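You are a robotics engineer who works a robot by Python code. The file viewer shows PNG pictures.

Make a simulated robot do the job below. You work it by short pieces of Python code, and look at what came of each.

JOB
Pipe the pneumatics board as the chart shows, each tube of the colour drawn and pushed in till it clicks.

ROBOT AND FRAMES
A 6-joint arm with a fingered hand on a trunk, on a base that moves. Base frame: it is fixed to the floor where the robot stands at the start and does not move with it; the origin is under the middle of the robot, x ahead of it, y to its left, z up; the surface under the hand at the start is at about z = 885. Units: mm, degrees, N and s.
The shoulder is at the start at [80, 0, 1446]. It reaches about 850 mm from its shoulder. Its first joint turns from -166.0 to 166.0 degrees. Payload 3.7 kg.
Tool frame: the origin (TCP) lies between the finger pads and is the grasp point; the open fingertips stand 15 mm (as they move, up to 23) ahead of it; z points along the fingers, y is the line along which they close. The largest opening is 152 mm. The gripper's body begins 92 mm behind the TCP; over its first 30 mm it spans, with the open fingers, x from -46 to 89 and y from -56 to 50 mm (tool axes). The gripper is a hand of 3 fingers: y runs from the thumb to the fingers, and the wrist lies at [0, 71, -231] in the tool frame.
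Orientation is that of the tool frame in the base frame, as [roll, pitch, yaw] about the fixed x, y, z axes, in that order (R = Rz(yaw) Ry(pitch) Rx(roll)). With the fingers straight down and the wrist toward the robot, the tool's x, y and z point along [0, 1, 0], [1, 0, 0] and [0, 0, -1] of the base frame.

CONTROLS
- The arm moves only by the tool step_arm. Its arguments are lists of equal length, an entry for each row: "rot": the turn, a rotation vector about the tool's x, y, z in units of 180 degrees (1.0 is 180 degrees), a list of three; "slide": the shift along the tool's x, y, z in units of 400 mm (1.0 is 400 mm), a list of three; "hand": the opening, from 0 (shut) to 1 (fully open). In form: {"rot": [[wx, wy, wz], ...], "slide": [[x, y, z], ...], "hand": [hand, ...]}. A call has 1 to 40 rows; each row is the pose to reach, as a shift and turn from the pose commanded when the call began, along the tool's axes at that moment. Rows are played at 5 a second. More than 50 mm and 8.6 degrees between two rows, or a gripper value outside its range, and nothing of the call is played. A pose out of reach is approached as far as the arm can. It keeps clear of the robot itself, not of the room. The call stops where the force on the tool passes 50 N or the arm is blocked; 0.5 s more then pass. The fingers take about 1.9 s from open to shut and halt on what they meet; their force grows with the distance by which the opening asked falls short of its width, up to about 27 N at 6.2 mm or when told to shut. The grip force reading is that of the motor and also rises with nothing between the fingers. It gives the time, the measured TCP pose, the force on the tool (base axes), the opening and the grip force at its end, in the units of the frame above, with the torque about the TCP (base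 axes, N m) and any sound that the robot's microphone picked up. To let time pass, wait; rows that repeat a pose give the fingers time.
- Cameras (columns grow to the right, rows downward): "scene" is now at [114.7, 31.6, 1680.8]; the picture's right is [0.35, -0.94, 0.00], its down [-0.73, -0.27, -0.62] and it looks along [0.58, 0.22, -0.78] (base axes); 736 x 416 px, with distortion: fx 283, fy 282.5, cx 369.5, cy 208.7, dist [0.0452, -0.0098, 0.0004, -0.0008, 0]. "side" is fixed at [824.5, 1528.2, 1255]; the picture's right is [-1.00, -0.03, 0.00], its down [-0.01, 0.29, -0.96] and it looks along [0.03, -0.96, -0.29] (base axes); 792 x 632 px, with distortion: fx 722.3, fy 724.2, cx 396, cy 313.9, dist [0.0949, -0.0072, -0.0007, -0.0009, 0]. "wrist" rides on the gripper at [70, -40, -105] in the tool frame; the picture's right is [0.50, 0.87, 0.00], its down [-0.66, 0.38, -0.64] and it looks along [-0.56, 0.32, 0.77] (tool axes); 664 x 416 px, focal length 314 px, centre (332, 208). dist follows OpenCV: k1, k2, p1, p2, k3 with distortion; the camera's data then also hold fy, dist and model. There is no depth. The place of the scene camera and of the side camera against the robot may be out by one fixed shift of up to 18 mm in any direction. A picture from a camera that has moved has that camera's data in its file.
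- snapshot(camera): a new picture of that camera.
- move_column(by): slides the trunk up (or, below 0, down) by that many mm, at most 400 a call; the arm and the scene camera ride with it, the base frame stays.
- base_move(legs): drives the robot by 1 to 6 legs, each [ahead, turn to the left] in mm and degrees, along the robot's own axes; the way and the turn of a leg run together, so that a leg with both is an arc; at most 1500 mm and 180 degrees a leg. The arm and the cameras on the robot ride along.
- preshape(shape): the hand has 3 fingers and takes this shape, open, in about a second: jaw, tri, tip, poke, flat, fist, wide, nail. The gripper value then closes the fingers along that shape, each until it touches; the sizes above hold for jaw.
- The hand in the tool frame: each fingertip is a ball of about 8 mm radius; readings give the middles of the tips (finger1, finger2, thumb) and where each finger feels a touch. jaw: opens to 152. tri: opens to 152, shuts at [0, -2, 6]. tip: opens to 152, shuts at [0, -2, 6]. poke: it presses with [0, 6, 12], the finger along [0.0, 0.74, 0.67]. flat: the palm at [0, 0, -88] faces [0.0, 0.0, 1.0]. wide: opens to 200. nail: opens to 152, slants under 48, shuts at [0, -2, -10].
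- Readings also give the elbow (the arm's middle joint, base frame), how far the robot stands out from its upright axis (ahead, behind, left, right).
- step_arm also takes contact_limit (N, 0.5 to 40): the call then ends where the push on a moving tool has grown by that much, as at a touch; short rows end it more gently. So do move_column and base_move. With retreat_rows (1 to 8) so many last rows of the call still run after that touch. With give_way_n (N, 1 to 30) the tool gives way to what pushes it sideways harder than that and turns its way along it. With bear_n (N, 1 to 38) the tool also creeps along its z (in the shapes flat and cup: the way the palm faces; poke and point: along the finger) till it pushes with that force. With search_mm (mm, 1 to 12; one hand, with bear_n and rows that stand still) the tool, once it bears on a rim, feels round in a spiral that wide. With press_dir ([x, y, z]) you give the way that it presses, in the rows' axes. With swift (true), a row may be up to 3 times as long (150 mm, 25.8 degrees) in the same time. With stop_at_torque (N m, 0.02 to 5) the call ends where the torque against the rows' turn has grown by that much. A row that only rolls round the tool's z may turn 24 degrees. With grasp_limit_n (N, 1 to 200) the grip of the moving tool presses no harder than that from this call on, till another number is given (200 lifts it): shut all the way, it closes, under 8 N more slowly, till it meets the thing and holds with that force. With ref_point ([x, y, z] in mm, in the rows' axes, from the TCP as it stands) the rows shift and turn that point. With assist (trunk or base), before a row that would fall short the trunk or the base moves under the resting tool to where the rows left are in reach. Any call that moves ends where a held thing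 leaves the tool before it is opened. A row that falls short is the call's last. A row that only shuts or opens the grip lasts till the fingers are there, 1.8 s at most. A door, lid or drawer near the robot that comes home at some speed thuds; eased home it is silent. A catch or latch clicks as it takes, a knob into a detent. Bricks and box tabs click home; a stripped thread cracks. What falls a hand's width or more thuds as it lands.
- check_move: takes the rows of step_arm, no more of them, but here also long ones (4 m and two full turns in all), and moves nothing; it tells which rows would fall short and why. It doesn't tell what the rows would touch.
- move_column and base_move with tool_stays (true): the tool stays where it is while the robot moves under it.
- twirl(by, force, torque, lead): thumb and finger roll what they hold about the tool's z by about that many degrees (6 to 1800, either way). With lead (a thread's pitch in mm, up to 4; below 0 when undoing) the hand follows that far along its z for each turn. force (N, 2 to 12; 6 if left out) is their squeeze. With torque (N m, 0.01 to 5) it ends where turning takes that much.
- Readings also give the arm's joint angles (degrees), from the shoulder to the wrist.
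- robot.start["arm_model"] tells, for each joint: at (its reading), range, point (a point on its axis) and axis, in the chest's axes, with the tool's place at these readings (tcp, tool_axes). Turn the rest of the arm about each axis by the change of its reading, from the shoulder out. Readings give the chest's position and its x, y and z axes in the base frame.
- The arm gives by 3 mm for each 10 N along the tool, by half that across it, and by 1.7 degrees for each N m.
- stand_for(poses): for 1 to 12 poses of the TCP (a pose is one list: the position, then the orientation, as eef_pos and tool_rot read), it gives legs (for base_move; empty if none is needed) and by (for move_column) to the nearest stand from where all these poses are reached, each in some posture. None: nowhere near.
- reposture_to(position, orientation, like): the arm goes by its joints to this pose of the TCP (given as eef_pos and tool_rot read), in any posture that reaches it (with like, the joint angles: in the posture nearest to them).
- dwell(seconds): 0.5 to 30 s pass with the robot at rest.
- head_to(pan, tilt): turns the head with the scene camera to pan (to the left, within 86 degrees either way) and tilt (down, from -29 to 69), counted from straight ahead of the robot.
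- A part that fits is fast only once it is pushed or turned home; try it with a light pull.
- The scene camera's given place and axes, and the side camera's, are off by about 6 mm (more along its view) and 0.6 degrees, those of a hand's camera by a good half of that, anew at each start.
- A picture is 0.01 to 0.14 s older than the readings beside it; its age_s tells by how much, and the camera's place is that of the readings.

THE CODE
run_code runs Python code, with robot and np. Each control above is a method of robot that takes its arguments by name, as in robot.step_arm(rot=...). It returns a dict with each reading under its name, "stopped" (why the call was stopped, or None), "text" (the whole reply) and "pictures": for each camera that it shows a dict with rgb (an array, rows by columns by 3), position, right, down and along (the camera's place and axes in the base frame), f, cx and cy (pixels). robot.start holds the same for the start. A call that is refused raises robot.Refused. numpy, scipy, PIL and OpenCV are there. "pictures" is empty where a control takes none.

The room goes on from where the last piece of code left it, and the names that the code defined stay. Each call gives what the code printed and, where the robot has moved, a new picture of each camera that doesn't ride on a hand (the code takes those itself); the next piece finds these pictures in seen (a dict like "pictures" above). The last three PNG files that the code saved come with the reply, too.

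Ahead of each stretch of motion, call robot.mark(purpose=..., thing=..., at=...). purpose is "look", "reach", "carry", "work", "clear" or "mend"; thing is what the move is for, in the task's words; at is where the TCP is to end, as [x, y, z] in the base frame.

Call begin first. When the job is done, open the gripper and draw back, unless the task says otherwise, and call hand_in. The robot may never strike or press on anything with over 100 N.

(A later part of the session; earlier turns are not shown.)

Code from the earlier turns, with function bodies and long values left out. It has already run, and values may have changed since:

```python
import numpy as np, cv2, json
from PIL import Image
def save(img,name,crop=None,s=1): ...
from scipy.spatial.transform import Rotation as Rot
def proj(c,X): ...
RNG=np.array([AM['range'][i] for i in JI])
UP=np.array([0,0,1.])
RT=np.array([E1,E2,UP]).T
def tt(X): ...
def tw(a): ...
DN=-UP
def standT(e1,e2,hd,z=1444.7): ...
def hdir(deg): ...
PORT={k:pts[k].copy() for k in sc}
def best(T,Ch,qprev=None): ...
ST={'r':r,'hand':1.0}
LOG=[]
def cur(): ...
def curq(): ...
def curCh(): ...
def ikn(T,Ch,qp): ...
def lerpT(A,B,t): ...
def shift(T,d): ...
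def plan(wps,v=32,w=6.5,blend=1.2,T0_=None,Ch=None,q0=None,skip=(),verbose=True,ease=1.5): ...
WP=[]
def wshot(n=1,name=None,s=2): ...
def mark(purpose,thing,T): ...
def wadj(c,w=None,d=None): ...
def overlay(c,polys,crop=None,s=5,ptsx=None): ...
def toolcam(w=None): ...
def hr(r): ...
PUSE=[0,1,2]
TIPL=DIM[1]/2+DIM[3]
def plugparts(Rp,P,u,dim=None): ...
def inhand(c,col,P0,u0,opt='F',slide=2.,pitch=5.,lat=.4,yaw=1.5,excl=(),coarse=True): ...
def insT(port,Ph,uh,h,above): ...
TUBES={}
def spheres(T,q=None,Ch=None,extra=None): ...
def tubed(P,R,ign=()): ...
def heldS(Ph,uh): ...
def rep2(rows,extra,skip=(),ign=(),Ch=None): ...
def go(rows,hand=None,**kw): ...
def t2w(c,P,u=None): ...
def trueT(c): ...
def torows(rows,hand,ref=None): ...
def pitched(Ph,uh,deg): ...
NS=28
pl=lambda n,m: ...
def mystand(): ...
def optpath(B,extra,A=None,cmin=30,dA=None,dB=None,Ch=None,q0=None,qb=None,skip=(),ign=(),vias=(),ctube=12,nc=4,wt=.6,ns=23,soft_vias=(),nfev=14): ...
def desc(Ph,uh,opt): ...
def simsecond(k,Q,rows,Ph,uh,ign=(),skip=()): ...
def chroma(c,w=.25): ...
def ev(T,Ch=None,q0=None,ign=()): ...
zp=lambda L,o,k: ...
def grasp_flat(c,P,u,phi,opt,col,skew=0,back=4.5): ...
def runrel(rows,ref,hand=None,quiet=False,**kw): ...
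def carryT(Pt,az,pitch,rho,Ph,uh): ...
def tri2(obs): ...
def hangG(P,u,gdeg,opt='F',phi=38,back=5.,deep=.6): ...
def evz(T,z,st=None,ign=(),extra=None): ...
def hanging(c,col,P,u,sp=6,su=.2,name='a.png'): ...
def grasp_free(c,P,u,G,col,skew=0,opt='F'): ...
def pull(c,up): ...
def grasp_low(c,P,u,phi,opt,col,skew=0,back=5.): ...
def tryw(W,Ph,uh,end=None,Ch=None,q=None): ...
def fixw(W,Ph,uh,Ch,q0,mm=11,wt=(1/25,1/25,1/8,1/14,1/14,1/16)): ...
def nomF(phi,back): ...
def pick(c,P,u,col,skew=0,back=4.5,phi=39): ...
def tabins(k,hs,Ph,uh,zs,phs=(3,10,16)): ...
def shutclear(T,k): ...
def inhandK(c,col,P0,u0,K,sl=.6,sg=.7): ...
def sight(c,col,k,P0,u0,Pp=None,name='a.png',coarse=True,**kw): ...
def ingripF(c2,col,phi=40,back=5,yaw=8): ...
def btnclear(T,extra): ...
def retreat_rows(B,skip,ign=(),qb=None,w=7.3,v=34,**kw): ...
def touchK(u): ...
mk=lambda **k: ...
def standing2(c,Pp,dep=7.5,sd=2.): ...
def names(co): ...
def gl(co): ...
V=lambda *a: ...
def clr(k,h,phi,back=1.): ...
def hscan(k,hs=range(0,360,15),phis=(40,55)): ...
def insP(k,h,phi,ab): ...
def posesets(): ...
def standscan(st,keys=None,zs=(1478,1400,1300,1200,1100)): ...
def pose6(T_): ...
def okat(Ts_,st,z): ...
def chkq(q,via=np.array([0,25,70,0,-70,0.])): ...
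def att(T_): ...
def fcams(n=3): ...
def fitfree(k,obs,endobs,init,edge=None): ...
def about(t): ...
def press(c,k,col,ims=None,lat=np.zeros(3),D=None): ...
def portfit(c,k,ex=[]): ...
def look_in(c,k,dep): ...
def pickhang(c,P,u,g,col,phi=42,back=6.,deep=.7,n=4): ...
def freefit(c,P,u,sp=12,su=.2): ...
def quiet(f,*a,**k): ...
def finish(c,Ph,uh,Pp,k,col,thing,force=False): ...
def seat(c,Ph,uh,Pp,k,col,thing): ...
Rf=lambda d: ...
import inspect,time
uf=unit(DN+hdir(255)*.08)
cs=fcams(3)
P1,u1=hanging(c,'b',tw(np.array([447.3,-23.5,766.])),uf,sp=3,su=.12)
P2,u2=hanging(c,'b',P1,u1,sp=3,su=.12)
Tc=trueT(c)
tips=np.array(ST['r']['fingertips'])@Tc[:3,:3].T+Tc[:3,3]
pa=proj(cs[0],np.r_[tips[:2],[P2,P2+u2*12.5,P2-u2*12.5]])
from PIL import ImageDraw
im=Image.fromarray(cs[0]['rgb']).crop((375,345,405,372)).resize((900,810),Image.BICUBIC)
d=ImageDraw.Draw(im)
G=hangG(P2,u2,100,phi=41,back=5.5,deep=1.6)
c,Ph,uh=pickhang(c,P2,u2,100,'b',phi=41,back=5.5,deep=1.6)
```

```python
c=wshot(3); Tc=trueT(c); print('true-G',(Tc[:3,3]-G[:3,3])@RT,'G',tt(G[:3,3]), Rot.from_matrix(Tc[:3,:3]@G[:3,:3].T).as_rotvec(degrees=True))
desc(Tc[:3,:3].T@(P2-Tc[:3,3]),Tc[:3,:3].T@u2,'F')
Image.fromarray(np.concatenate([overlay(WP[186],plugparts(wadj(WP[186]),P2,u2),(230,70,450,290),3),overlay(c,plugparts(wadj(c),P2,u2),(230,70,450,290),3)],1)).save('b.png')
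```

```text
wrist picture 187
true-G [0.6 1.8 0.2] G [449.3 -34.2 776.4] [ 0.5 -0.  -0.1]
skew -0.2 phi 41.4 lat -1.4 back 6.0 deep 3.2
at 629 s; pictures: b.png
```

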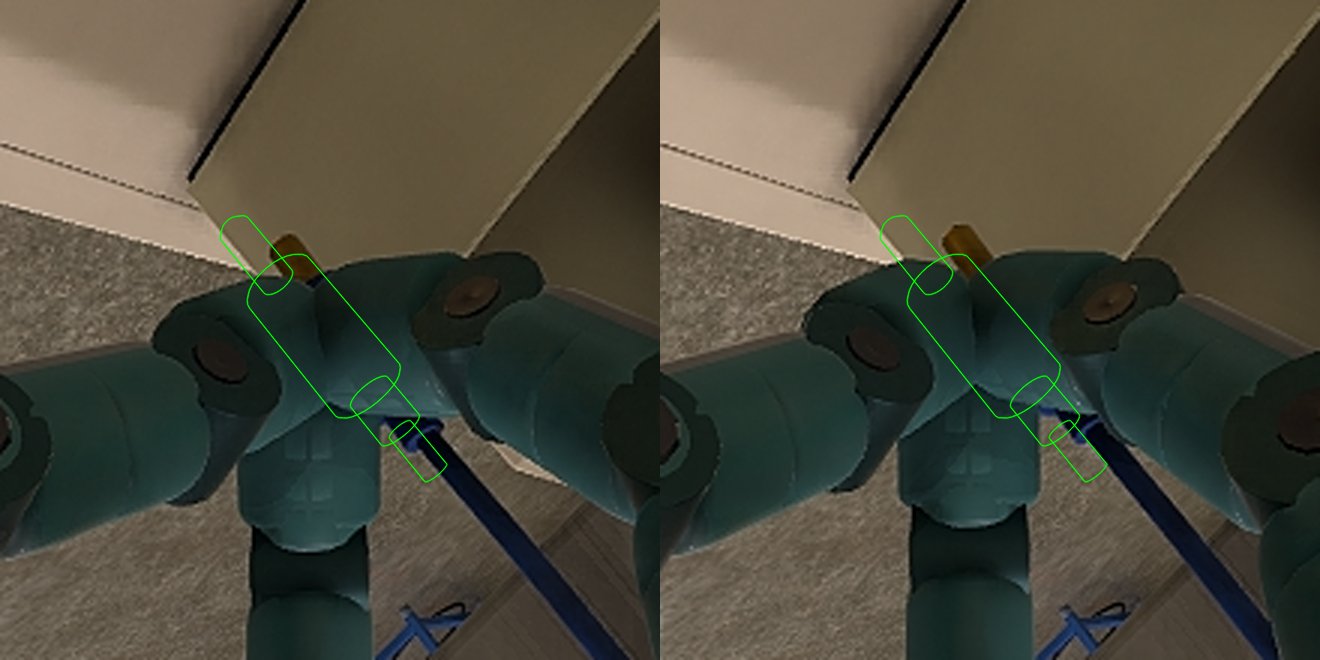

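```python
for i,w in enumerate(WP):
    p=tt(w['T'][:3,3])
    if p[2]<880: print(i,p.round(1),'zaxis',(w['T'][:3,2]@RT).round(2),w['tips'].round(1).tolist())
for i,l in enumerate(LOG):
    if 'eef_pos' in l and l['eef_pos'][2]<880: print(i,l['clock'],tt(l['eef_pos']).round(1),l['opening'],l['gripper_force'],l.get('touch'),str(l['stopped'])[:40])
```

```text
58 [789.8 244.7 871.1] zaxis [-0.3 -0.2 -0.9] [[17.5, 10.0, 6.3], [-18.0, 9.8, 6.0], [0.1, -19.6, 5.8]]
59 [772.  246.7 853.7] zaxis [-0.3 -0.2 -0.9] [[10.6, 5.5, 4.5], [-9.8, 6.5, 4.3], [-0.6, 0.8, -1.4]]
76 [770.  421.9 865.7] zaxis [-0.1 -0.1 -1. ] [[10.4, 6.2, 5.3], [-11.8, 5.2, 5.2], [-0.2, -4.3, -0.2]]
89 [793.8 484.1 874.4] zaxis [-0.2 -0.1 -1. ] [[17.2, 9.9, 7.4], [-18.3, 9.4, 5.3], [0.1, -20.1, 6.5]]
90 [772.5 484.5 860.7] zaxis [-0.2 -0.1 -1. ] [[10.1, 5.6, 3.9], [-9.8, 5.5, 4.0], [0.3, 1.2, -2.4]]
102 [810.  466.2 757.7] zaxis [-0.6 -0.1 -0.8] [[17.5, 11.5, 6.2], [-17.9, 10.2, 6.8], [-0.3, -20.6, 5.0]]
103 [767.9 468.5 750.1] zaxis [-0.6 -0.1 -0.8] [[10.8, 6.3, 4.4], [-11.2, 6.3, 3.7], [0.0, -6.6, 2.1]]
123 [381.6 -57.6 773.2] zaxis [-0.   0.6 -0.8] [[18.1, 9.9, 5.9], [-18.2, 10.5, 5.5], [0.3, -19.4, 5.7]]
124 [378.4 -30.5 777.8] zaxis [-0.   0.5 -0.9] [[10.6, 6.1, 4.2], [-11.5, 6.0, 4.0], [-0.5, -3.6, 0.1]]
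149 [454.  -50.  815.2] zaxis [-0.1  0.5 -0.9] [[19.0, 10.7, 4.7], [-18.4, 10.8, 6.4], [0.3, -20.8, 6.1]]
150 [450.4 -39.8 817.4] zaxis [-0.   0.5 -0.9] [[5.4, 2.5, 6.2], [-5.1, 3.2, 6.4], [0.3, -6.2, 5.4]]
151 [450.4 -39.8 817.4] zaxis [-0.   0.5 -0.9] [[5.4, 2.5, 6.2], [-5.1, 3.2, 6.4], [0.3, -6.2, 5.4]]
152 [450.4 -39.8 817.4] zaxis [-0.   0.5 -0.9] [[18.0, 10.0, 5.9], [-19.1, 10.9, 5.4], [0.0, -21.3, 5.6]]
153 [450.4 -39.8 817.4] zaxis [-0.   0.5 -0.9] [[18.0, 10.0, 5.9], [-19.1, 10.9, 5.4], [0.0, -21.3, 5.6]]
154 [450.4 -39.8 817.4] zaxis [-0.   0.5 -0.9] [[18.0, 10.0, 5.9], [-19.1, 10.9, 5.4], [0.0, -21.3, 5.6]]
155 [449.7 -27.8 812.6] zaxis [-0.1  0.6 -0.8] [[6.1, 3.7, 5.6], [-5.8, 3.0, 6.8], [-0.2, -5.0, 6.0]]
156 [449.7 -27.8 812.6] zaxis [-0.1  0.6 -0.8] [[6.1, 3.7, 5.6], [-5.8, 3.0, 6.8], [-0.2, -5.0, 6.0]]
157 [449.7 -27.8 812.6] zaxis [-0.1  0.6 -0.8] [[18.1, 10.9, 6.0], [-18.0, 10.1, 6.5], [0.3, -20.9, 5.7]]
158 [449.7 -27.8 812.6] zaxis [-0.1  0.6 -0.8] [[18.1, 10.9, 6.0], [-18.0, 10.1, 6.5], [0.3, -20.9, 5.7]]
159 [449.7 -27.8 812.6] zaxis [-0.1  0.6 -0.8] [[18.1, 10.9, 6.0], [-18.0, 10.1, 6.5], [0.3, -20.9, 5.7]]
160 [449.7 -27.8 812.6] zaxis [-0.1  0.6 -0.8] [[18.1, 10.9, 6.0], [-18.0, 10.1, 6.5], [0.3, -20.9, 5.7]]
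161 [449.7 -27.8 812.6] zaxis [-0.1  0.6 -0.8] [[18.1, 10.9, 6.0], [-18.0, 10.1, 6.5], [0.3, -20.9, 5.7]]
162 [449.7 -27.8 812.6] zaxis [-0.1  0.6 -0.8] [[18.1, 10.9, 6.0], [-18.0, 10.1, 6.5], [0.3, -20.9, 5.7]]
163 [453.3 -31.4 814.9] zaxis [-0.1  0.5 -0.9] [[11.5, 5.1, 3.6], [-10.5, 6.1, 4.3], [0.1, -7.8, 1.5]]
184 [451.9 -57.7 780.7] zaxis [-0.1  0.6 -0.8] [[18.1, 10.6, 6.0], [-17.6, 10.4, 5.9], [0.1, -19.8, 6.5]]
185 [451.9 -57.7 780.7] zaxis [-0.1  0.6 -0.8] [[18.1, 10.6, 6.0], [-17.6, 10.4, 5.9], [0.1, -19.8, 6.5]]
186 [450.9 -31.7 776.3] zaxis [-0.2  0.6 -0.8] [[6.8, 4.2, 2.9], [-6.8, 4.1, 2.6], [-0.2, -3.0, 4.2]]
187 [450.9 -31.7 776.3] zaxis [-0.2  0.6 -0.8] [[6.8, 4.2, 2.9], [-6.8, 4.1, 2.6], [-0.2, -3.0, 4.2]]
59 207.9 [789.8 244.7 871.1] 23.8 0.1 None None
60 210.9 [772.  246.7 853.7] 12.0 26.9 [[4.4, 6.9, 7.9], [-4.6, 6.6, 7.8], None] stopped in row 7: the held thing left th
82 275.8 [770.  421.9 865.7] 13.3 26.8 [[5.7, 5.9, 4.4], [-5.8, 5.7, 4.7], [-0.3, -0.9, 5.6]] None
97 335.4 [793.8 484.1 874.4] 23.0 0.0 None None
98 338.1 [772.5 484.5 860.7] 14.0 27.1 [[4.6, 7.3, 8.0], [-5.8, 7.6, 9.9], None] stopped in row 7: the held thing left th
112 399.5 [810.  466.2 757.7] 24.9 0.0 None None
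113 402.4 [767.9 468.5 750.1] 16.1 26.7 [[6.5, 6.4, 2.7], [-6.8, 6.2, 4.5], [0.0, -2.6, 4.4]] None
139 500.9 [381.6 -57.6 773.2] 24.3 0.0 None None
140 503.7 [378.4 -30.5 777.8] 14.2 27.3 [[6.1, 5.8, 3.7], [-6.0, 5.4, 4.5], [0.4, 0.0, 4.6]] None
164 561.2 [454.  -50.  815.2] 26.4 0.1 None None
165 563.9 [450.4 -39.8 817.4] 0.0 26.9 None None
166 565.7 [450.4 -39.8 817.4] 25.9 0.1 None None
167 569.3 [449.7 -27.8 812.6] 0.0 27.0 None None
168 571.1 [449.7 -27.8 812.6] 25.1 0.1 None None
169 571.8 [449.7 -27.8 812.6] 25.1 0.1 None None
170 572.3 [449.7 -27.8 812.6] 25.1 0.0 None None
171 572.8 [449.7 -27.8 812.6] 25.1 0.1 None None
172 573.3 [449.7 -27.8 812.6] 25.1 0.0 None None
173 573.8 [449.7 -27.8 812.6] 25.1 0.0 None None
174 576.0 [453.3 -31.4 814.9] 16.7 27.5 [[6.7, 5.6, 3.4], [-5.1, 5.0, 2.2], [1.1, -4.1, 5.7]] None
192 624.6 [451.9 -57.7 780.7] 24.5 0.0 None None
193 627.8 [450.9 -31.7 776.3] 5.9 27.0 None stopped in row 7: the held thing left th
at 629 s; pictures: none, as the robot has not moved
```

```python
def relfit(i,j,col,phi=38):
    ci,cj=WP[i],WP[j]; Tj=trueT(cj); P_,u_=nomF(phi,5.); P0=Tj[:3,:3]@P_+Tj[:3,3]; u0=Tj[:3,:3]@u_
    P,u=hanging(ci,col,P0,u0,sp=8,su=.3,name='t%d.png'%i); desc(Tj[:3,:3].T@(P-Tj[:3,3]),Tj[:3,:3].T@u,'F')
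for i,j,col,res in ((58,59,'b','okF'),(89,90,'b','okF'),(102,103,'b','ok3'),(123,124,'r','ok3'),(149,150,'y','fail'),(154,155,'y','fail'),(162,163,'y','ok3')):
    print(i,j,res)
    try: relfit(i,j,col)
    except Exception as e: print(e)
Image.fromarray(np.concatenate([np.array(Image.open('t%d.png'%i).resize((600,300))) for i in (58,89,102,123)],0)).save('a.png')
Image.fromarray(np.concatenate([np.array(Image.open('t%d.png'%i).resize((600,300))) for i in (149,154,162)],0)).save('b.png')
```

```text
58 59 okF
plug at [763.7 243.  843.6] yaw -17.7 pitch 62.1 err 0.12 n 88 [0.8 0.2 1.  1.3 0.6]
skew -0.2 phi 42.3 lat -2.0 back 4.3 deep 0.5
89 90 okF
plug at [768.6 483.7 848.9] yaw -7.0 pitch 63.5 err 0.11 n 73 [1.1 0.5 1.2 1.7 0.4]
skew 0.9 phi 40.0 lat -2.2 back 6.5 deep 3.6
102 103 ok3
plug at [755.  467.6 740. ] yaw -37.3 pitch 84.6 err 0.10 n 48 [2.  0.4 0.8 2.5 0.7]
skew -0.3 phi 41.6 lat 1.8 back 8.2 deep -1.1
123 124 ok3
plug at [376.5 -19.9 768.1] yaw -98.3 pitch 79.4 err 0.10 n 54 [0.3 1.2 0.5 0.5 2.2]
skew -0.1 phi 41.1 lat -0.5 back 6.3 deep 0.6
149 150 fail
plug at [450.4 -28.1 807.3] yaw -102.6 pitch 78.1 err 0.11 n 93 [0.3 0.8 0.5 0.2 1.2]
skew 0.2 phi 41.8 lat -0.3 back 4.9 deep -2.4
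154 155 fail
plug at [450.8 -21.1 804.3] yaw -115.7 pitch 82.3 err 0.12 n 98 [0.3 0.7 0.5 0.2 1.1]
skew -0.2 phi 40.7 lat 1.8 back 5.5 deep 1.5
162 163 ok3
plug at [450.9 -26.  805.4] yaw -110.8 pitch 75.0 err 0.12 n 89 [0.2 0.6 0.4 0.3 4. ]
skew -1.3 phi 43.0 lat -0.8 back 6.5 deep 4.3
at 629 s; pictures: t162.png, a.png, b.png
```

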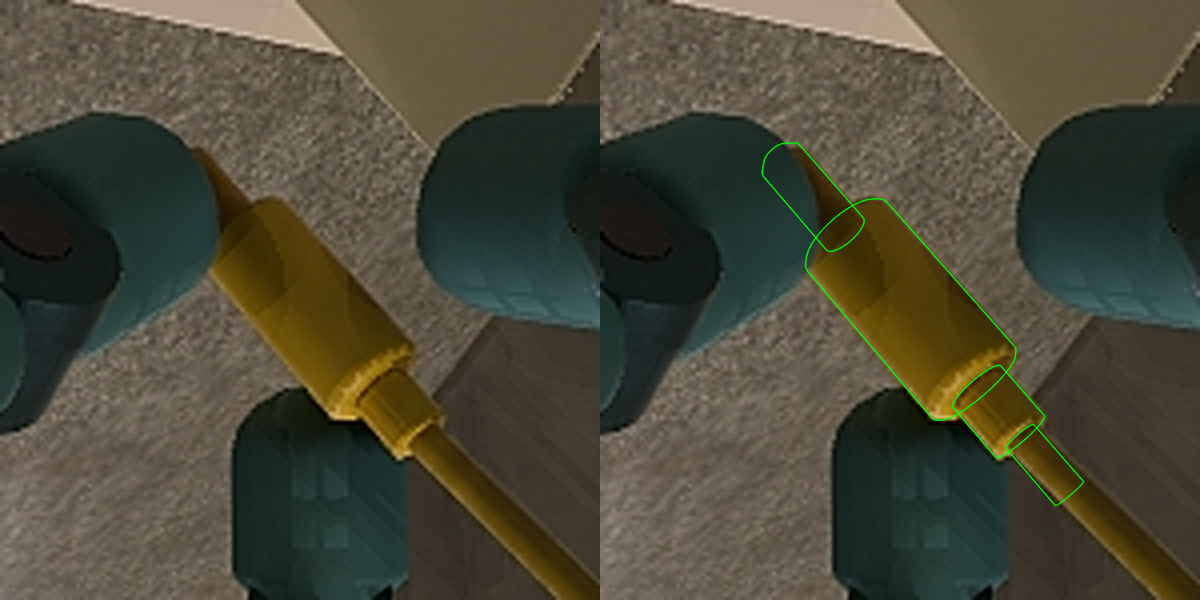

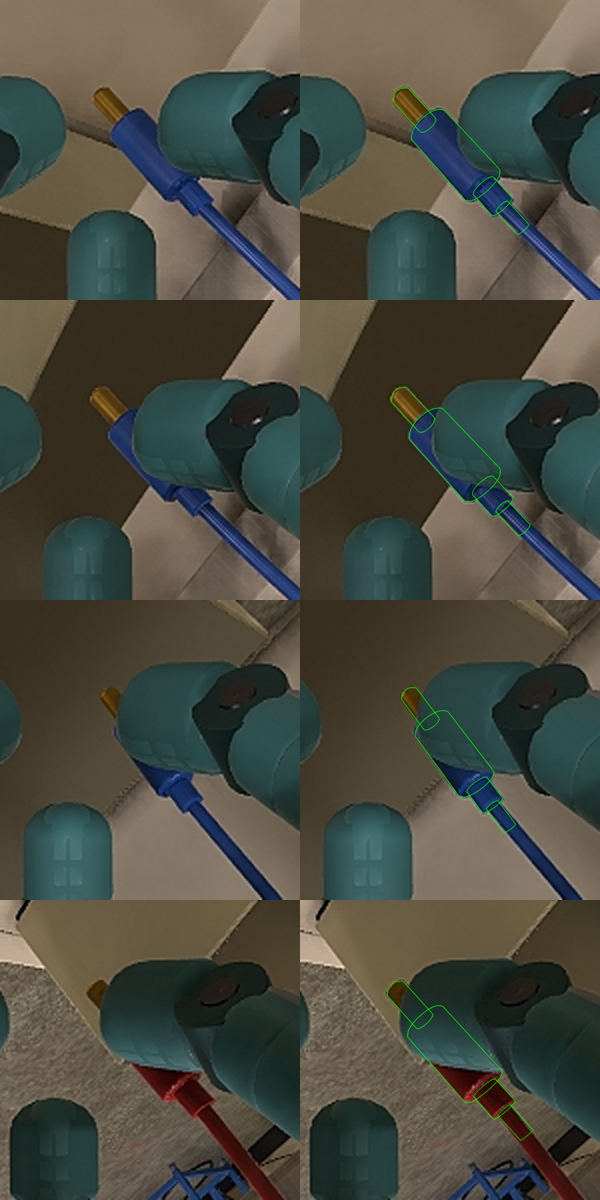

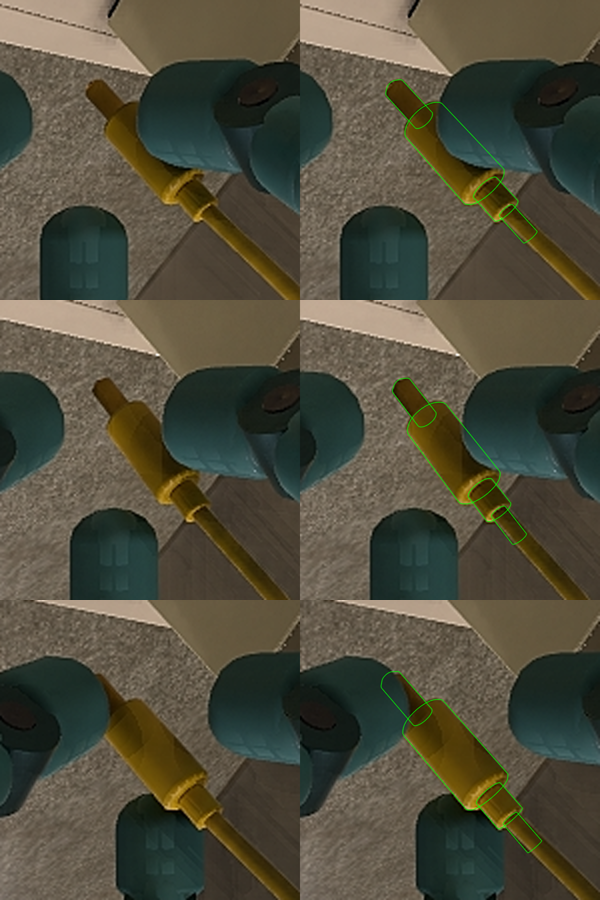

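```python
ims=[]
for j,col in ((76,'y'),(103,'b'),(124,'r'),(163,'y')):
    try:
        P_,u_=nomF(28,5.); P_=P_-np.array([0,2.5,1.5]); PUSE[:]=[0,1,2]
        Pj,uj=inhand(chroma(WP[j]),col,P_,u_,pitch=12,yaw=6,lat=1.5,slide=3.); desc(Pj,uj,'F'); print('  axis at z=4.5:',(Pj+uj*(4.5-Pj[2])/uj[2]).round(1),'centre ahead',(Pj[2]-4.5)/uj[2])
        ims.append(overlay(WP[j],plugparts(toolcam(),Pj,uj),(260,110,400,250),3))
    except Exception as e: print(j,e)
Image.fromarray(np.concatenate(ims,1)).save('a.png')
```

```text
in hand P [-0.9  3.  11.6] u [-0.025, -0.597, 0.802] phi 36.7 tip [ -1.5 -11.7  31.4] err 0.12 n 46 [0.4 0.3 0.6 0.7 0.5]
skew 1.4 phi 36.7 lat 0.7 back 4.5 deep 3.1
  axis at z=4.5: [-0.7  8.4  4.5] centre ahead 8.914554948507073
in hand P [-1.4  2.6 13.2] u [-0.001, -0.53, 0.848] phi 32.0 tip [ -1.4 -10.4  34.1] err 0.11 n 41 [0.4 0.3 0.7 0.8 0.5]
skew 0.1 phi 32.0 lat 1.4 back 5.7 deep 3.0
  axis at z=4.5: [-1.4  8.1  4.5] centre ahead 10.242136312927881
in hand P [-0.8  2.6 12.6] u [-0.007, -0.584, 0.812] phi 35.7 tip [ -0.9 -11.8  32.6] err 0.16 n 47 [0.4 0.3 0.7 0.8 0.6]
skew 0.4 phi 35.7 lat 0.7 back 5.5 deep 3.0
  axis at z=4.5: [-0.7  8.4  4.5] centre ahead 9.961961888638337
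in hand P [-1.8  2.3 13.9] u [0.051, -0.467, 0.883] phi 28.0 tip [-0.5 -9.2 35.7] err 0.16 n 41 [0.4 0.3 0.7 0.7 0.5]
skew -3.0 phi 27.9 lat 2.2 back 6.2 deep 3.4
  axis at z=4.5: [-2.4  7.3  4.5] centre ahead 10.650196772049096
at 629 s; pictures: a.png
```

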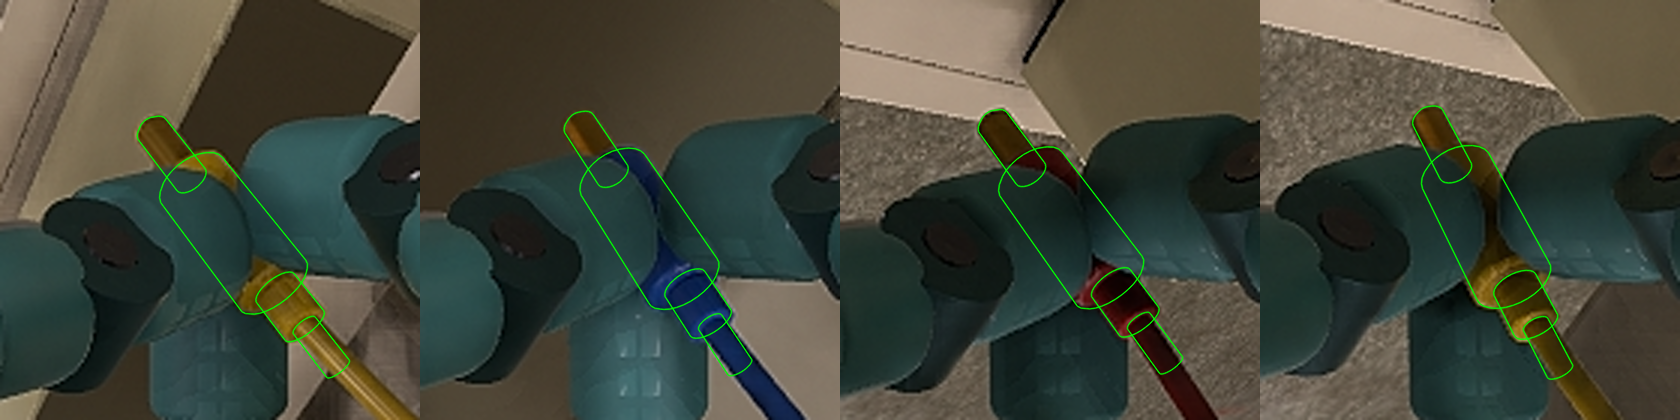

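```python
G=hangG(P2,u2,100,phi=32,back=4.3,deep=4.0); print(ev(G,ign=('b',))); Tc=trueT(wshot(1))
mark('mend','blue tube, pinch the hanging free end again',G[:3,3])
r=runrel([lerpT(Tc,G,t) for t in (.2,.55,.85,1,1)],Tc,[hr(12),hr(15),hr(17),hr(17),hr(17)])
for i in range(3):
    c=wshot(1); P3,u3=hanging(c,'b',P2,u2,sp=3,su=.12); Tc=trueT(c); desc(Tc[:3,:3].T@(P3-Tc[:3,3]),Tc[:3,:3].T@u3,'F')
```

```text
('m29 c23 t160', [89, -5, 76, -4, -86, -36])
wrist picture 188
t 630.2 stop: None | tbl [447.7 -31.8 776.6] F [ 0.2  0.4 -0.3] open 19.4 grip 0.1 q [ 89  -5  76  -4 -86 -36] zc 1474.3
    fingertips: [[15.4, 9.8, 6.1], [-15.6, 9.3, 6.4], [0.5, -18.2, 5.6]]
    joints allow a turn about the tool's z of: [230.0, -110.0]
wrist picture 189
plug at [447.9 -18.9 766.6] yaw -151.2 pitch 84.3 err 0.11 n 89 [0.2 0.7 0.5 0.2 0.8]
skew -0.3 phi 27.8 lat 1.0 back 4.8 deep -1.6
wrist picture 190
plug at [448.4 -22.3 766.9] yaw -134.6 pitch 83.0 err 0.12 n 91 [0.2 0.6 0.5 0.2 0.9]
skew -0.6 phi 30.0 lat 1.0 back 4.7 deep 1.7
wrist picture 191
plug at [448.4 -22.4 766.9] yaw -134.3 pitch 83.0 err 0.13 n 94 [0.2 0.6 0.5 0.2 0.9]
skew -0.5 phi 30.0 lat 1.0 back 4.7 deep 1.7
at 631 s; pictures: scene, side, a.png
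```

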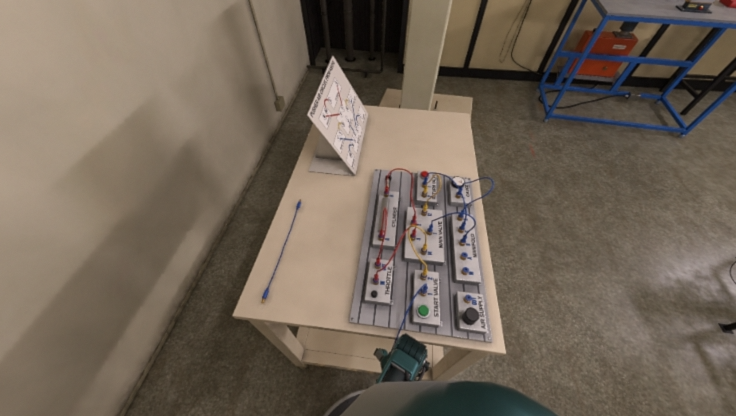

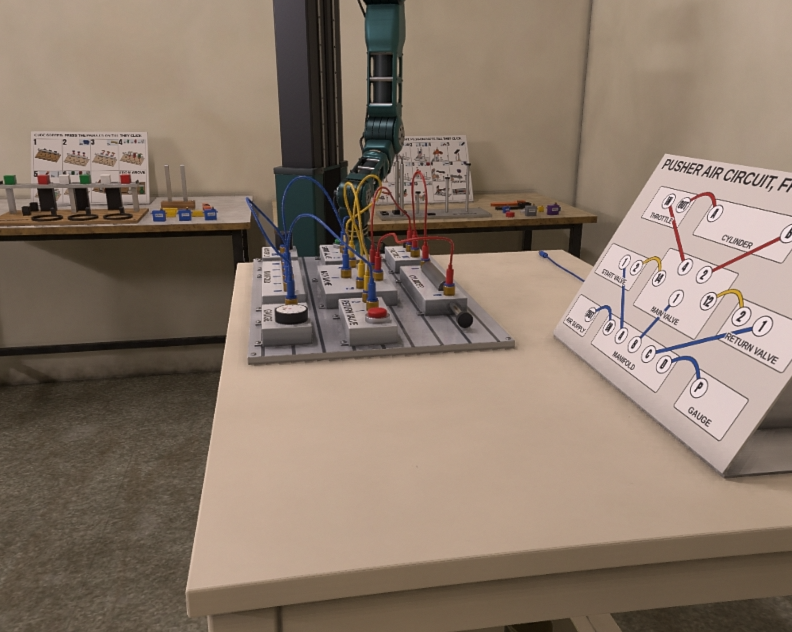

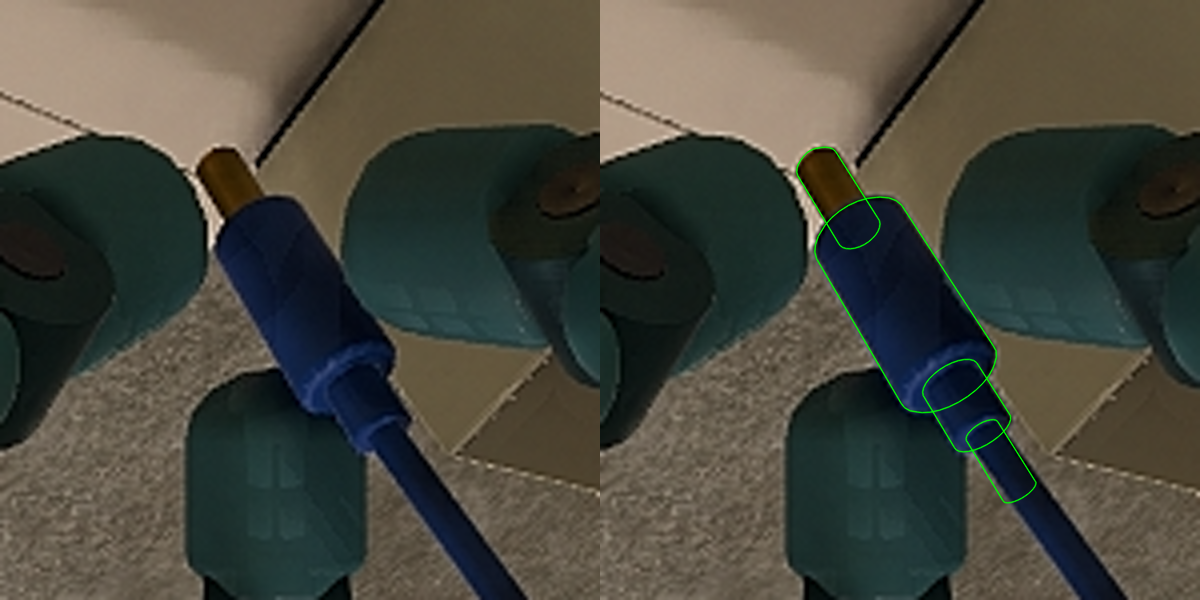

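```python
for i in range(3):
    c=wshot(1); P3,u3=hanging(c,'b',P3,u3,sp=3,su=.12); Tc=trueT(c); desc(Tc[:3,:3].T@(P3-Tc[:3,3]),Tc[:3,:3].T@u3,'F'); time.sleep(.2)
```

```text
wrist picture 192
plug at [448.5 -22.2 766.7] yaw -134.1 pitch 82.9 err 0.12 n 93 [0.2 0.6 0.5 0.2 0.9]
skew -0.6 phi 30.1 lat 1.1 back 4.8 deep 1.5
wrist picture 193
plug at [448.5 -22.2 766.7] yaw -133.9 pitch 82.9 err 0.12 n 92 [0.2 0.6 0.5 0.2 0.9]
skew -0.6 phi 30.2 lat 1.2 back 4.8 deep 1.5
wrist picture 194
plug at [448.4 -22.2 766.8] yaw -134.0 pitch 82.9 err 0.13 n 93 [0.2 0.6 0.5 0.2 0.9]
skew -0.6 phi 30.1 lat 1.1 back 4.8 deep 1.5
at 631 s; pictures: a.png
```

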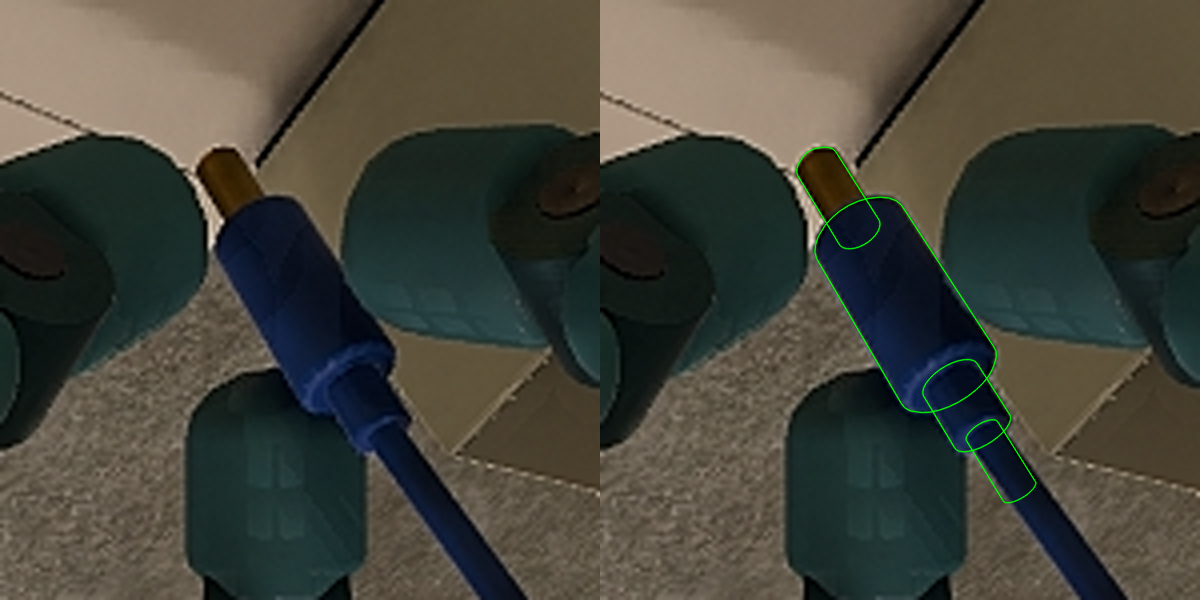

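```python
n_=Tc[:3,:3]@np.array([0,np.cos(np.radians(30)),np.sin(np.radians(30))]); G=shift(Tc,n_*2.6+u3*.5)
r=runrel([lerpT(Tc,G,.6),G,G,G,G],Tc,[hr(17),hr(17),hr(13),0,0])
c=wshot(2); P_,u_=nomF(30,4.5); P_=P_-np.array([0,2.5,1.5]); PUSE[:]=[0,1,2]
Ph,uh=inhand(chroma(c),'b',P_,u_,pitch=12,yaw=6,lat=1.5,slide=3.); desc(Ph,uh,'F')
Image.fromarray(np.concatenate([overlay(c,[],(255,110,405,260),4),overlay(c,plugparts(toolcam(),Ph,uh),(255,110,405,260),4)],1)).save('a.png')
```

```text
t 632.5 stop: None | tbl [448.3 -29.3 776.6] F [ 0.5  0.1 -0.6] open 14.1 grip 27.3 q [ 88  -5  76  -4 -86 -36] zc 1474.3
    mean force: [-0.14, 0.08, -0.26]
    fingertips: [[11.0, 5.6, 3.7], [-10.9, 5.4, 3.9], [0.4, -7.9, 2.3]]
    touch: [[5.5, 4.9, 4.5], [-5.8, 5.1, 3.7], [0.1, -2.6, 4.5]]
    joints allow a turn about the tool's z of: [230.0, -110.0]
wrist picture 195
in hand P [-1.9  3.2 12.2] u [0.044, -0.418, 0.907] phi 24.9 tip [-0.8 -7.1 34.6] err 0.16 n 41 [0.4 0.3 0.6 0.7 0.4]
skew -2.5 phi 24.7 lat 2.2 back 4.1 deep 3.6
at 633 s; pictures: scene, side, a.png
```

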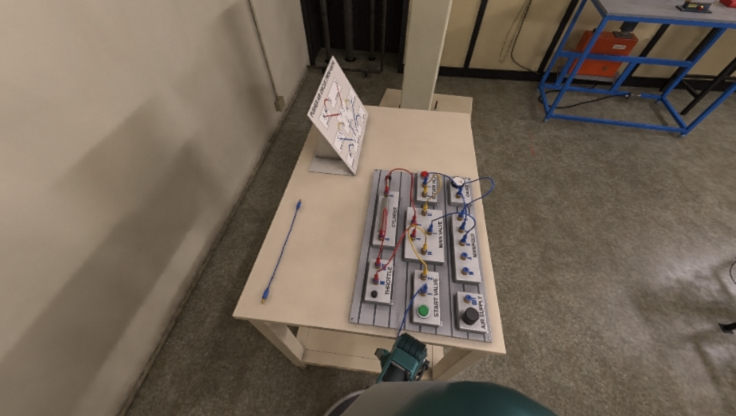

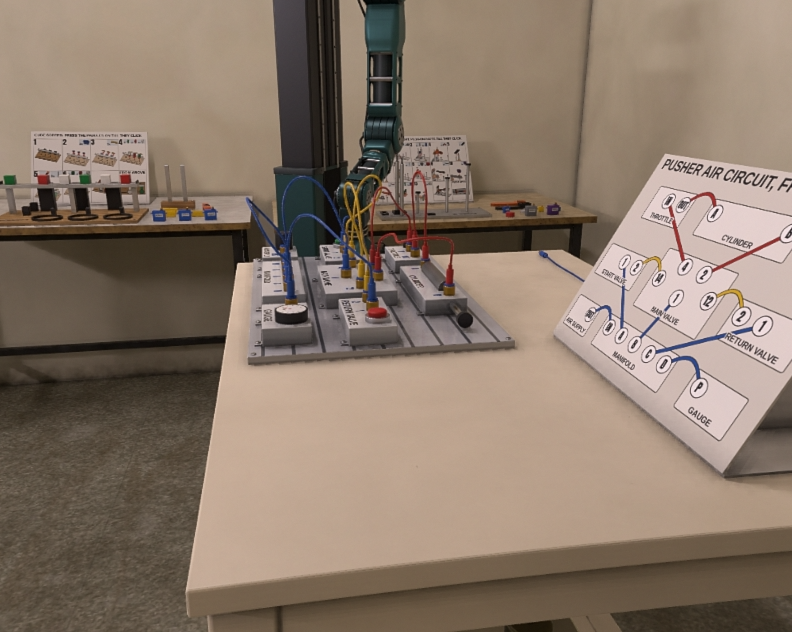

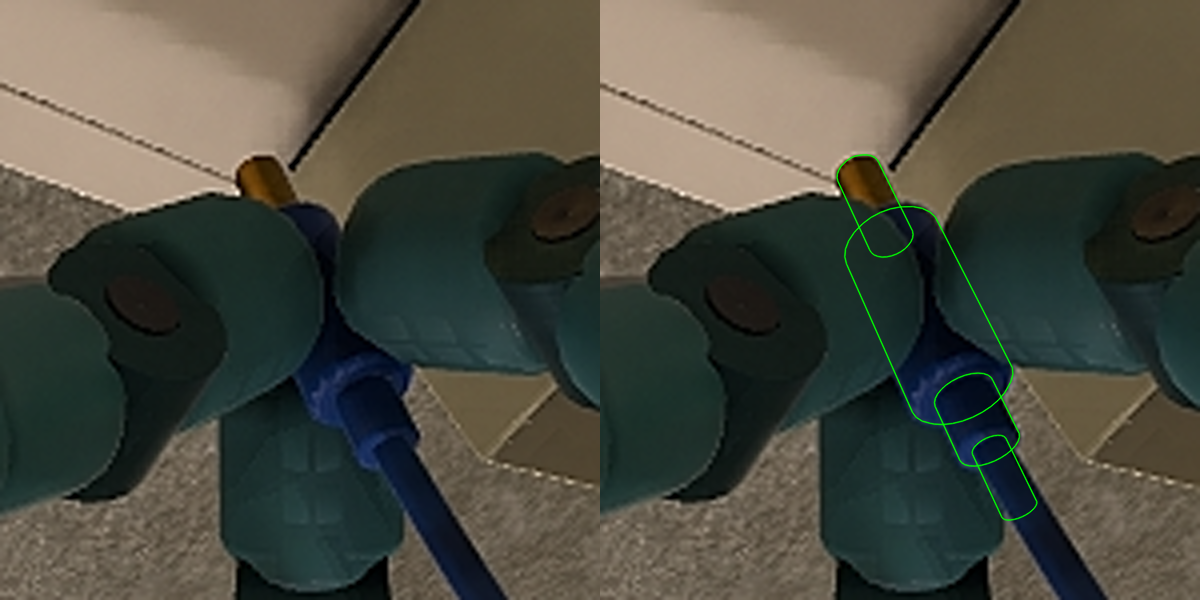

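```python
K=touchK(uh); print(K); Ph,uh=inhandK(c,'b',Ph,uh,K) if K is not None else (Ph,uh); desc(Ph,uh,'F')
for h in (120,130,140,150,165,180):
    T=insT(PORT['A'],Ph,uh,h,-15); T2=insT(PORT['A'],*pitched(Ph,uh,-15),h,-15); print(h,shutclear(T,'A'),ev(T,ign=('b',)),shutclear(T2,'A'),ev(T2,ign=('b',)))
desc(*pitched(Ph,uh,-15),'F')
```

```text
[-0.2  5.5  4.4]
in hand P [-0.6  2.3 10.2] u [0.023, -0.396, 0.918] tip [ 0.  -7.5 32.8] err 0.11 n 39 [0.4 0.3 0.6 0.6 0.4]
skew -1.3 phi 23.4 lat 0.7 back 2.6 deep 5.3
skew -1.3 phi 23.4 lat 0.7 back 2.6 deep 5.3
120 shut c19(46) thumb [24.0, 19.0, 27.0, 38.0] t25 None shut c16(5) thumb [28.0, 26.0, 38.0, 50.0] t-3 None
130 shut c17(5) thumb [26.0, 23.0, 31.0, 43.0] t19 None shut c12(5) thumb [30.0, 29.0, 41.0, 54.0] t-4 None
140 shut c13(5) thumb [29.0, 27.0, 37.0, 49.0] t13 None shut c8(5) thumb [32.0, 32.0, 44.0, 58.0] t-6 None
150 shut c10(5) thumb [30.0, 31.0, 41.0, 49.0] t6 None shut c6(5) thumb [34.0, 36.0, 49.0, 62.0] t-8 None
165 shut c7(5) thumb [30.0, 31.0, 41.0, 51.0] t-5 None shut c6(5) thumb [35.0, 38.0, 52.0, 65.0] t-10 None
180 shut c8(5) thumb [30.0, 31.0, 41.0, 51.0] t-11 None shut c9(5) thumb [35.0, 38.0, 49.0, 60.0] t-11 None
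skew -0.5 phi 8.4 lat 0.7 back 1.3 deep 4.2
at 633 s; pictures: none, as the robot has not moved
```

```python
print(RNG.tolist())
for z in (1473,1520,1560,1600,1400,1320):
    Ch=standT(*mystand(),z); out=[]
    for h in (90,105,120,135):
        res=[best(insT(PORT['A'],Ph,uh,h,ab),Ch) for ab in (-15,15)]
        out.append((h,[None if b[0] is None else (round(b[1]),b[0].round().astype(int).tolist()) for b in res][1]))
    print(z,out)
```

```text
[[-164.0, 164.0], [-66.0, 124.0], [2.0, 147.0], [-164.0, 164.0], [-115.0, 55.0], [-172.0, 172.0]]
1473 [(90, None), (105, None), (120, None), (135, None)]
1520 [(90, None), (105, None), (120, None), (135, None)]
1560 [(90, None), (105, None), (120, None), (135, None)]
1600 [(90, None), (105, None), (120, None), (135, None)]
1400 [(90, (2, [91, 53, 47, -11, -113, -35])), (105, (7, [92, 54, 44, -14, -108, -51])), (120, (13, [92, 56, 39, -16, -102, -65])), (135, (12, [93, 60, 32, -17, -94, -79]))]
1320 [(90, (-11, [91, 56, 57, -12, -126, -38])), (105, (-7, [92, 57, 55, -15, -122, -54])), (120, (-1, [92, 59, 52, -17, -116, -70])), (135, (6, [93, 61, 47, -18, -109, -84]))]
at 633 s; pictures: none, as the robot has not moved
```

```python
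for z in (1420,1400,1380,1360,1340):
    Ch=standT(*mystand(),z); out=[]
    for h in (120,128,135):
        o=[]
        for pp in (0,8,17):
            res=[best(insT(PORT['A'],*pitched(Ph,uh,pp),h,ab),Ch) for ab in (-22,15)]
            o.append([None if b[0] is None else round(b[1]) for b in res])
        out.append((h,o))
    print(z,out, ev(cur(),Ch))
```

```text
1420 [(120, [[None, 14], [13, 18], [21, 20]]), (128, [[None, 9], [-1, 18], [8, 23]]), (135, [[None, 3], [None, 11], [None, 12]])] ('m16 c21 t15', [88, -8, 92, -4, -98, -37])
1400 [(120, [[6, 13], [20, 13], [24, 16]]), (128, [[None, 16], [12, 17], [17, 19]]), (135, [[None, 12], [0, 17], [2, 19]])] ('m12 c21 t15', [88, -9, 97, -4, -103, -37])
1380 [(120, [[15, 9], [17, 9], [19, 12]]), (128, [[10, 13], [19, 13], [23, 15]]), (135, [[5, 17], [12, 17], [13, 19]])] ('m8 c21 t15', [88, -9, 102, -4, -107, -37])
1360 [(120, [[13, 5], [13, 6], [15, 8]]), (128, [[17, 9], [17, 10], [19, 12]]), (135, [[13, 13], [18, 13], [20, 15]])] ('m3 c21 t15', [88, -9, 106, -5, -111, -38])
1340 [(120, [[9, 2], [9, 3], [11, 5]]), (128, [[12, 6], [13, 6], [15, 8]]), (135, [[16, 9], [16, 10], [19, 12]])] ('m0 c21 t15', [88, -9, 111, -5, -116, -38])
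at 633 s; pictures: none, as the robot has not moved
```

```python
Qb=TUBES['b'][:NS].copy()
B=insT(PORT['A'],Ph,uh,126,16+90); qb,mb=best(B,curCh()); print(qb,mb,tt(B[:3,3]))
wps=optpath(B,heldS(Ph,uh),qb=qb,ign=('b',),cmin=40,ctube=25,wt=1.5,dA=hdir(290)*.6+UP,vias=[(.3,V(497,-62,895)),(.62,V(590,15,1050))],nc=5,nfev=22)
rows=plan(wps,blend=.8,w=6.5,v=32); rep2(rows,heldS(Ph,uh),(),('b',))
R2=simsecond('S1',Qb,rows+[shift(B,DN*z) for z in (30,60,90,105,118)],Ph,uh,ign=('b',),skip=('A',))
print([tt(x).round().astype(int).tolist() for x in R2.X[:NS:2]])
```

```text
[  92.6   57.3   40.9  -16.4 -102.4  -72.2] 12.617695916899223 [ 644.2  236.1 1081.8]
rows 29 min margin 7@16 min clear 23@0 max dq 8 max step [31.9  7.1] end q [  93   57   41  -16 -102  -72]
 path [[448, -30, 777], [457, -48, 804], [485, -61, 870], [533, -47, 958], [592, 21, 1045], [618, 111, 1075], [634, 186, 1078], [644, 236, 1082]]
 clear [23, 29, 35, 39, 40, 42, 42, 38, 38, 38, 41, 52, 62, 60, 58, 66, 50, 49, 59, 70, 82, 93, 104, 108, 105, 104, 93, 86, 85]
 tubes [161, 177, 198, 206, 210, 216, 219, 220, 217, 210, 201, 192, 182, 174, 165, 154, 142, 130, 120, 111, 106, 94, 78, 62, 47, 35, 24, 14, 12]
 span,gap,top [(242, 26, 997), (242, 27, 997), (240, 29, 998), (236, 30, 1000), (231, 30, 1002), (224, 30, 1004), (217, 30, 1007), (208, 29, 1010), (198, 28, 1014), (189, 26, 1018), (180, 24, 1023), (171, 21, 1028), (162, 19, 1034), (155, 13, 1039), (150, 6, 1045), (147, 2, 1056), (146, -1, 1072), (146, 2, 1079), (147, 2, 1091), (148, 2, 1098), (152, 2, 1102), (156, 2, 1104), (163, 8, 1105), (171, 0, 1106), (180, 2, 1106), (190, 0, 1137), (200, 2, 1135), (210, 2, 1135), (213, 2, 1135), (197, 1, 1113), (186, 2, 1098), (179, 2, 1082), (177, 2, 1074), (176, 2, 1068)]
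[[520, 113, 974], [521, 112, 995], [526, 111, 1015], [535, 112, 1035], [548, 116, 1051], [564, 124, 1062], [581, 135, 1067], [597, 149, 1066], [610, 164, 1061], [621, 180, 1052], [628, 196, 1041], [634, 212, 1028], [638, 227, 1013], [640, 237, 995]]
at 633 s; pictures: none, as the robot has not moved
```

```python
print([round(tubed(*spheres(shift(B,DN*z)),('b',)).min()) for z in range(0,125,15)])
mark('carry','blue tube, second plug to manifold port A',shift(B,DN*90)[:3,3])
r=go(rows,0)
if r is not None and not r['stopped']:
    c=wshot(2); P_,u_=inhand(chroma(c),'b',Ph,uh,pitch=12,yaw=6,lat=1.5,slide=3.); tip=t2w(c,P_+u_*TIPL); print('tip-port',(tip-PORT['A'])@RT)
    Image.fromarray(c['rgb']).resize((1328,832)).save('a.png')
```

```text
[25, 17, 12, 10, 10, 13, 16, 19, 22]
NOT RUN: would fall short: row 9, 10, 11, 12, 13, 14, 15, 16 (row 9: the arm would meet the robot's body; short by 22.0 mm and 7.0 degrees; another posture of the arm reaches the last pose; with assist the robot looks for a place from which the rows are in reach)
fingertips at the last pose, as now bent (base frame): [[1057.0, 221.0, 1080.0], [1070.0, 238.0, 1080.0], [1074.0, 221.0, 1075.0]]
at 633 s; pictures: scene, side
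```

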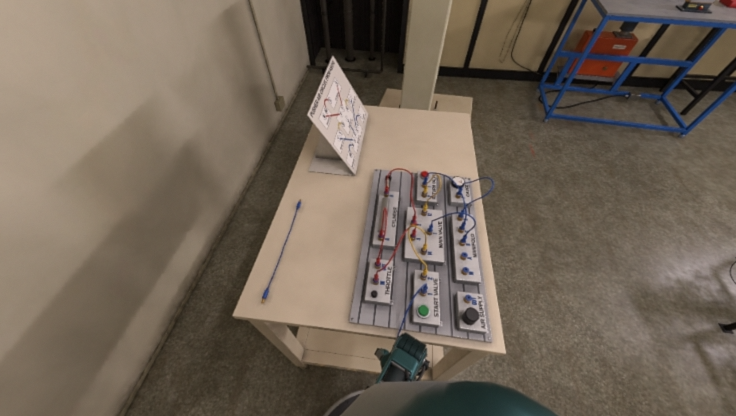

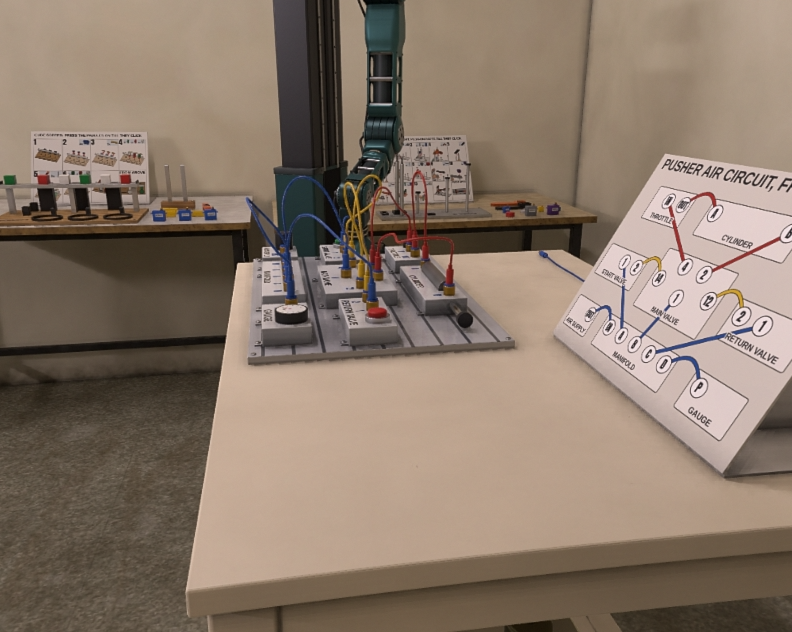

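```python
q=curq()
for i,T in enumerate(rows):
    q=ikn(T,curCh(),q); print(i+1,tt(T[:3,3]).round().astype(int),q.round().astype(int))
```

```text
1 [448 -30 777] [ 90  -5  76  -3 -86 -37]
2 [449 -35 779] [ 95  -4  74   0 -87 -44]
3 [450 -38 785] [101  -3  73   4 -88 -51]
4 [453 -43 793] [108  -1  70   8 -90 -59]
5 [457 -48 804] [114   0  68  11 -92 -67]
6 [462 -52 817] [120   2  65  14 -95 -75]
7 [468 -56 833] [125   4  62  17 -97 -82]
8 [477 -60 852] [130   6  58  20 -99 -90]
9 [485 -61 870] [ 133    9   54   22 -101  -97]
10 [495 -61 890] [ 135   12   50   24 -103 -103]
11 [506 -59 911] [ 136   15   46   27 -104 -109]
12 [519 -55 934] [ 136   19   42   29 -105 -114]
13 [533 -47 958] [ 135   24   37   31 -107 -119]
14 [548 -36 983] [ 133   29   33   32 -107 -123]
15 [ 564  -21 1006] [ 131   34   30   33 -108 -126]
16 [ 579   -2 1027] [ 128   39   28   32 -108 -126]
17 [ 592   21 1045] [ 125   43   28   29 -108 -125]
18 [ 602   46 1059] [ 121   47   28   26 -108 -121]
19 [ 608   69 1068] [ 118   50   29   22 -108 -117]
20 [ 614   91 1072] [ 115   52   30   18 -108 -113]
21 [ 618  111 1075] [ 112   54   31   14 -107 -108]
22 [ 622  132 1076] [ 109   55   33    9 -107 -103]
23 [ 626  151 1077] [ 106   56   34    5 -106  -98]
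24 [ 630  169 1077] [ 103   57   36    1 -106  -93]
25 [ 634  186 1078] [ 101   57   37   -4 -105  -88]
26 [ 638  203 1079] [  98   57   38   -8 -104  -83]
27 [ 641  220 1079] [  95   57   40  -12 -103  -77]
28 [ 644  233 1081] [  93   57   41  -16 -103  -73]
29 [ 644  236 1082] [  93   57   41  -16 -102  -72]
at 633 s; pictures: none, as the robot has not moved
```

```python
def tcpT(p,h,pp):
    T=insT(PORT['A'],*pitched(Ph,uh,pp),h,0); T[:3,3]=p; return T
W_=[(V(458,-42,815),102,10),(V(490,-52,895),106,18),(V(545,-28,985),112,24),(V(600,45,1052),120,22),(V(630,145,1080),125,12)]
wps=[(tcpT(*w),'J') for w in W_]+[(B,'J')]
rows=plan(wps,blend=1.,w=6.5,v=32); rep2(rows,heldS(Ph,uh),(),('b',))
q=curq()
for i,T in enumerate(rows):
    q=ikn(T,curCh(),q)
    if i%2==0: print(i+1,tt(T[:3,3]).round().astype(int),q.round().astype(int))
print(robot.check_move(**torows(rows,0))['text'][:200])
R2=simsecond('S1',Qb,rows+[shift(B,DN*z) for z in (30,60,90,105,118)],Ph,uh,ign=('b',),skip=('A',))
print([tt(x).round().astype(int).tolist() for x in R2.X[:NS:2]])
```

```text
rows 21 min margin -4@13 min clear 19@1 max dq 13 max step [31.9  5.4] end q [  93   57   41  -16 -102  -72]
 path [[449, -30, 778], [470, -43, 843], [509, -40, 924], [559, -12, 996], [603, 51, 1050], [630, 135, 1074], [646, 221, 1079]]
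 clear [22, 19, 21, 21, 26, 29, 24, 35, 45, 50, 60, 57, 63, 70, 83, 98, 104, 102, 90, 85, 85]
 tubes [161, 176, 201, 197, 195, 191, 178, 171, 165, 154, 140, 130, 123, 116, 113, 102, 74, 49, 25, 13, 12]
1 [449 -30 778] [ 89  -5  77  -4 -85 -36]
3 [459 -40 815] [ 93 -13  92  -5 -83 -44]
5 [482 -47 873] [105 -17 105  -1 -88 -60]
7 [509 -40 924] [113 -13 112   3 -96 -71]
9 [542 -26 976] [ 119   -6  116    6 -106  -78]
11 [ 576    8 1014] [ 117    5  112    7 -114  -81]
13 [ 603   51 1050] [ 113   16  106    5 -119  -81]
15 [ 624  108 1066] [ 106   28   93   -2 -118  -81]
17 [ 637  165 1078] [ 100   39   76   -8 -115  -79]
19 [ 646  221 1079] [  95   52   51  -14 -106  -74]
21 [ 644  236 1082] [  93   57   41  -16 -102  -72]
would fall short: row 12, 13, 14, 15, 16, 17, 18 (row 12: joint 5 at its end (1 is at the shoulder); short by 12.0 mm and 1.0 degrees; another posture of the arm reaches the last pose; with assist the
 span,gap,top [(240, 26, 998), (232, 26, 1001), (218, 26, 1008), (199, 26, 1018), (184, 26, 1030), (172, 26, 1041), (155, 26, 1057), (144, 26, 1073), (140, 26, 1088), (134, 27, 1102), (128, 29, 1114), (130, 29, 1125), (134, 25, 1132), (138, 19, 1135), (146, 11, 1138), (158, 2, 1140), (172, 0, 1134), (188, 2, 1134), (203, 2, 1133), (212, 2, 1135), (213, 2, 1135), (197, -2, 1116), (186, 2, 1103), (179, 3, 1087), (177, 6, 1079), (176, 6, 1073)]
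[[520, 113, 974], [521, 114, 995], [525, 118, 1015], [532, 125, 1034], [541, 135, 1050], [553, 147, 1062], [566, 162, 1070], [580, 177, 1073], [595, 192, 1070], [608, 206, 1063], [620, 219, 1051], [629, 229, 1035], [636, 236, 1016], [640, 240, 995]]
at 633 s; pictures: scene, side
```

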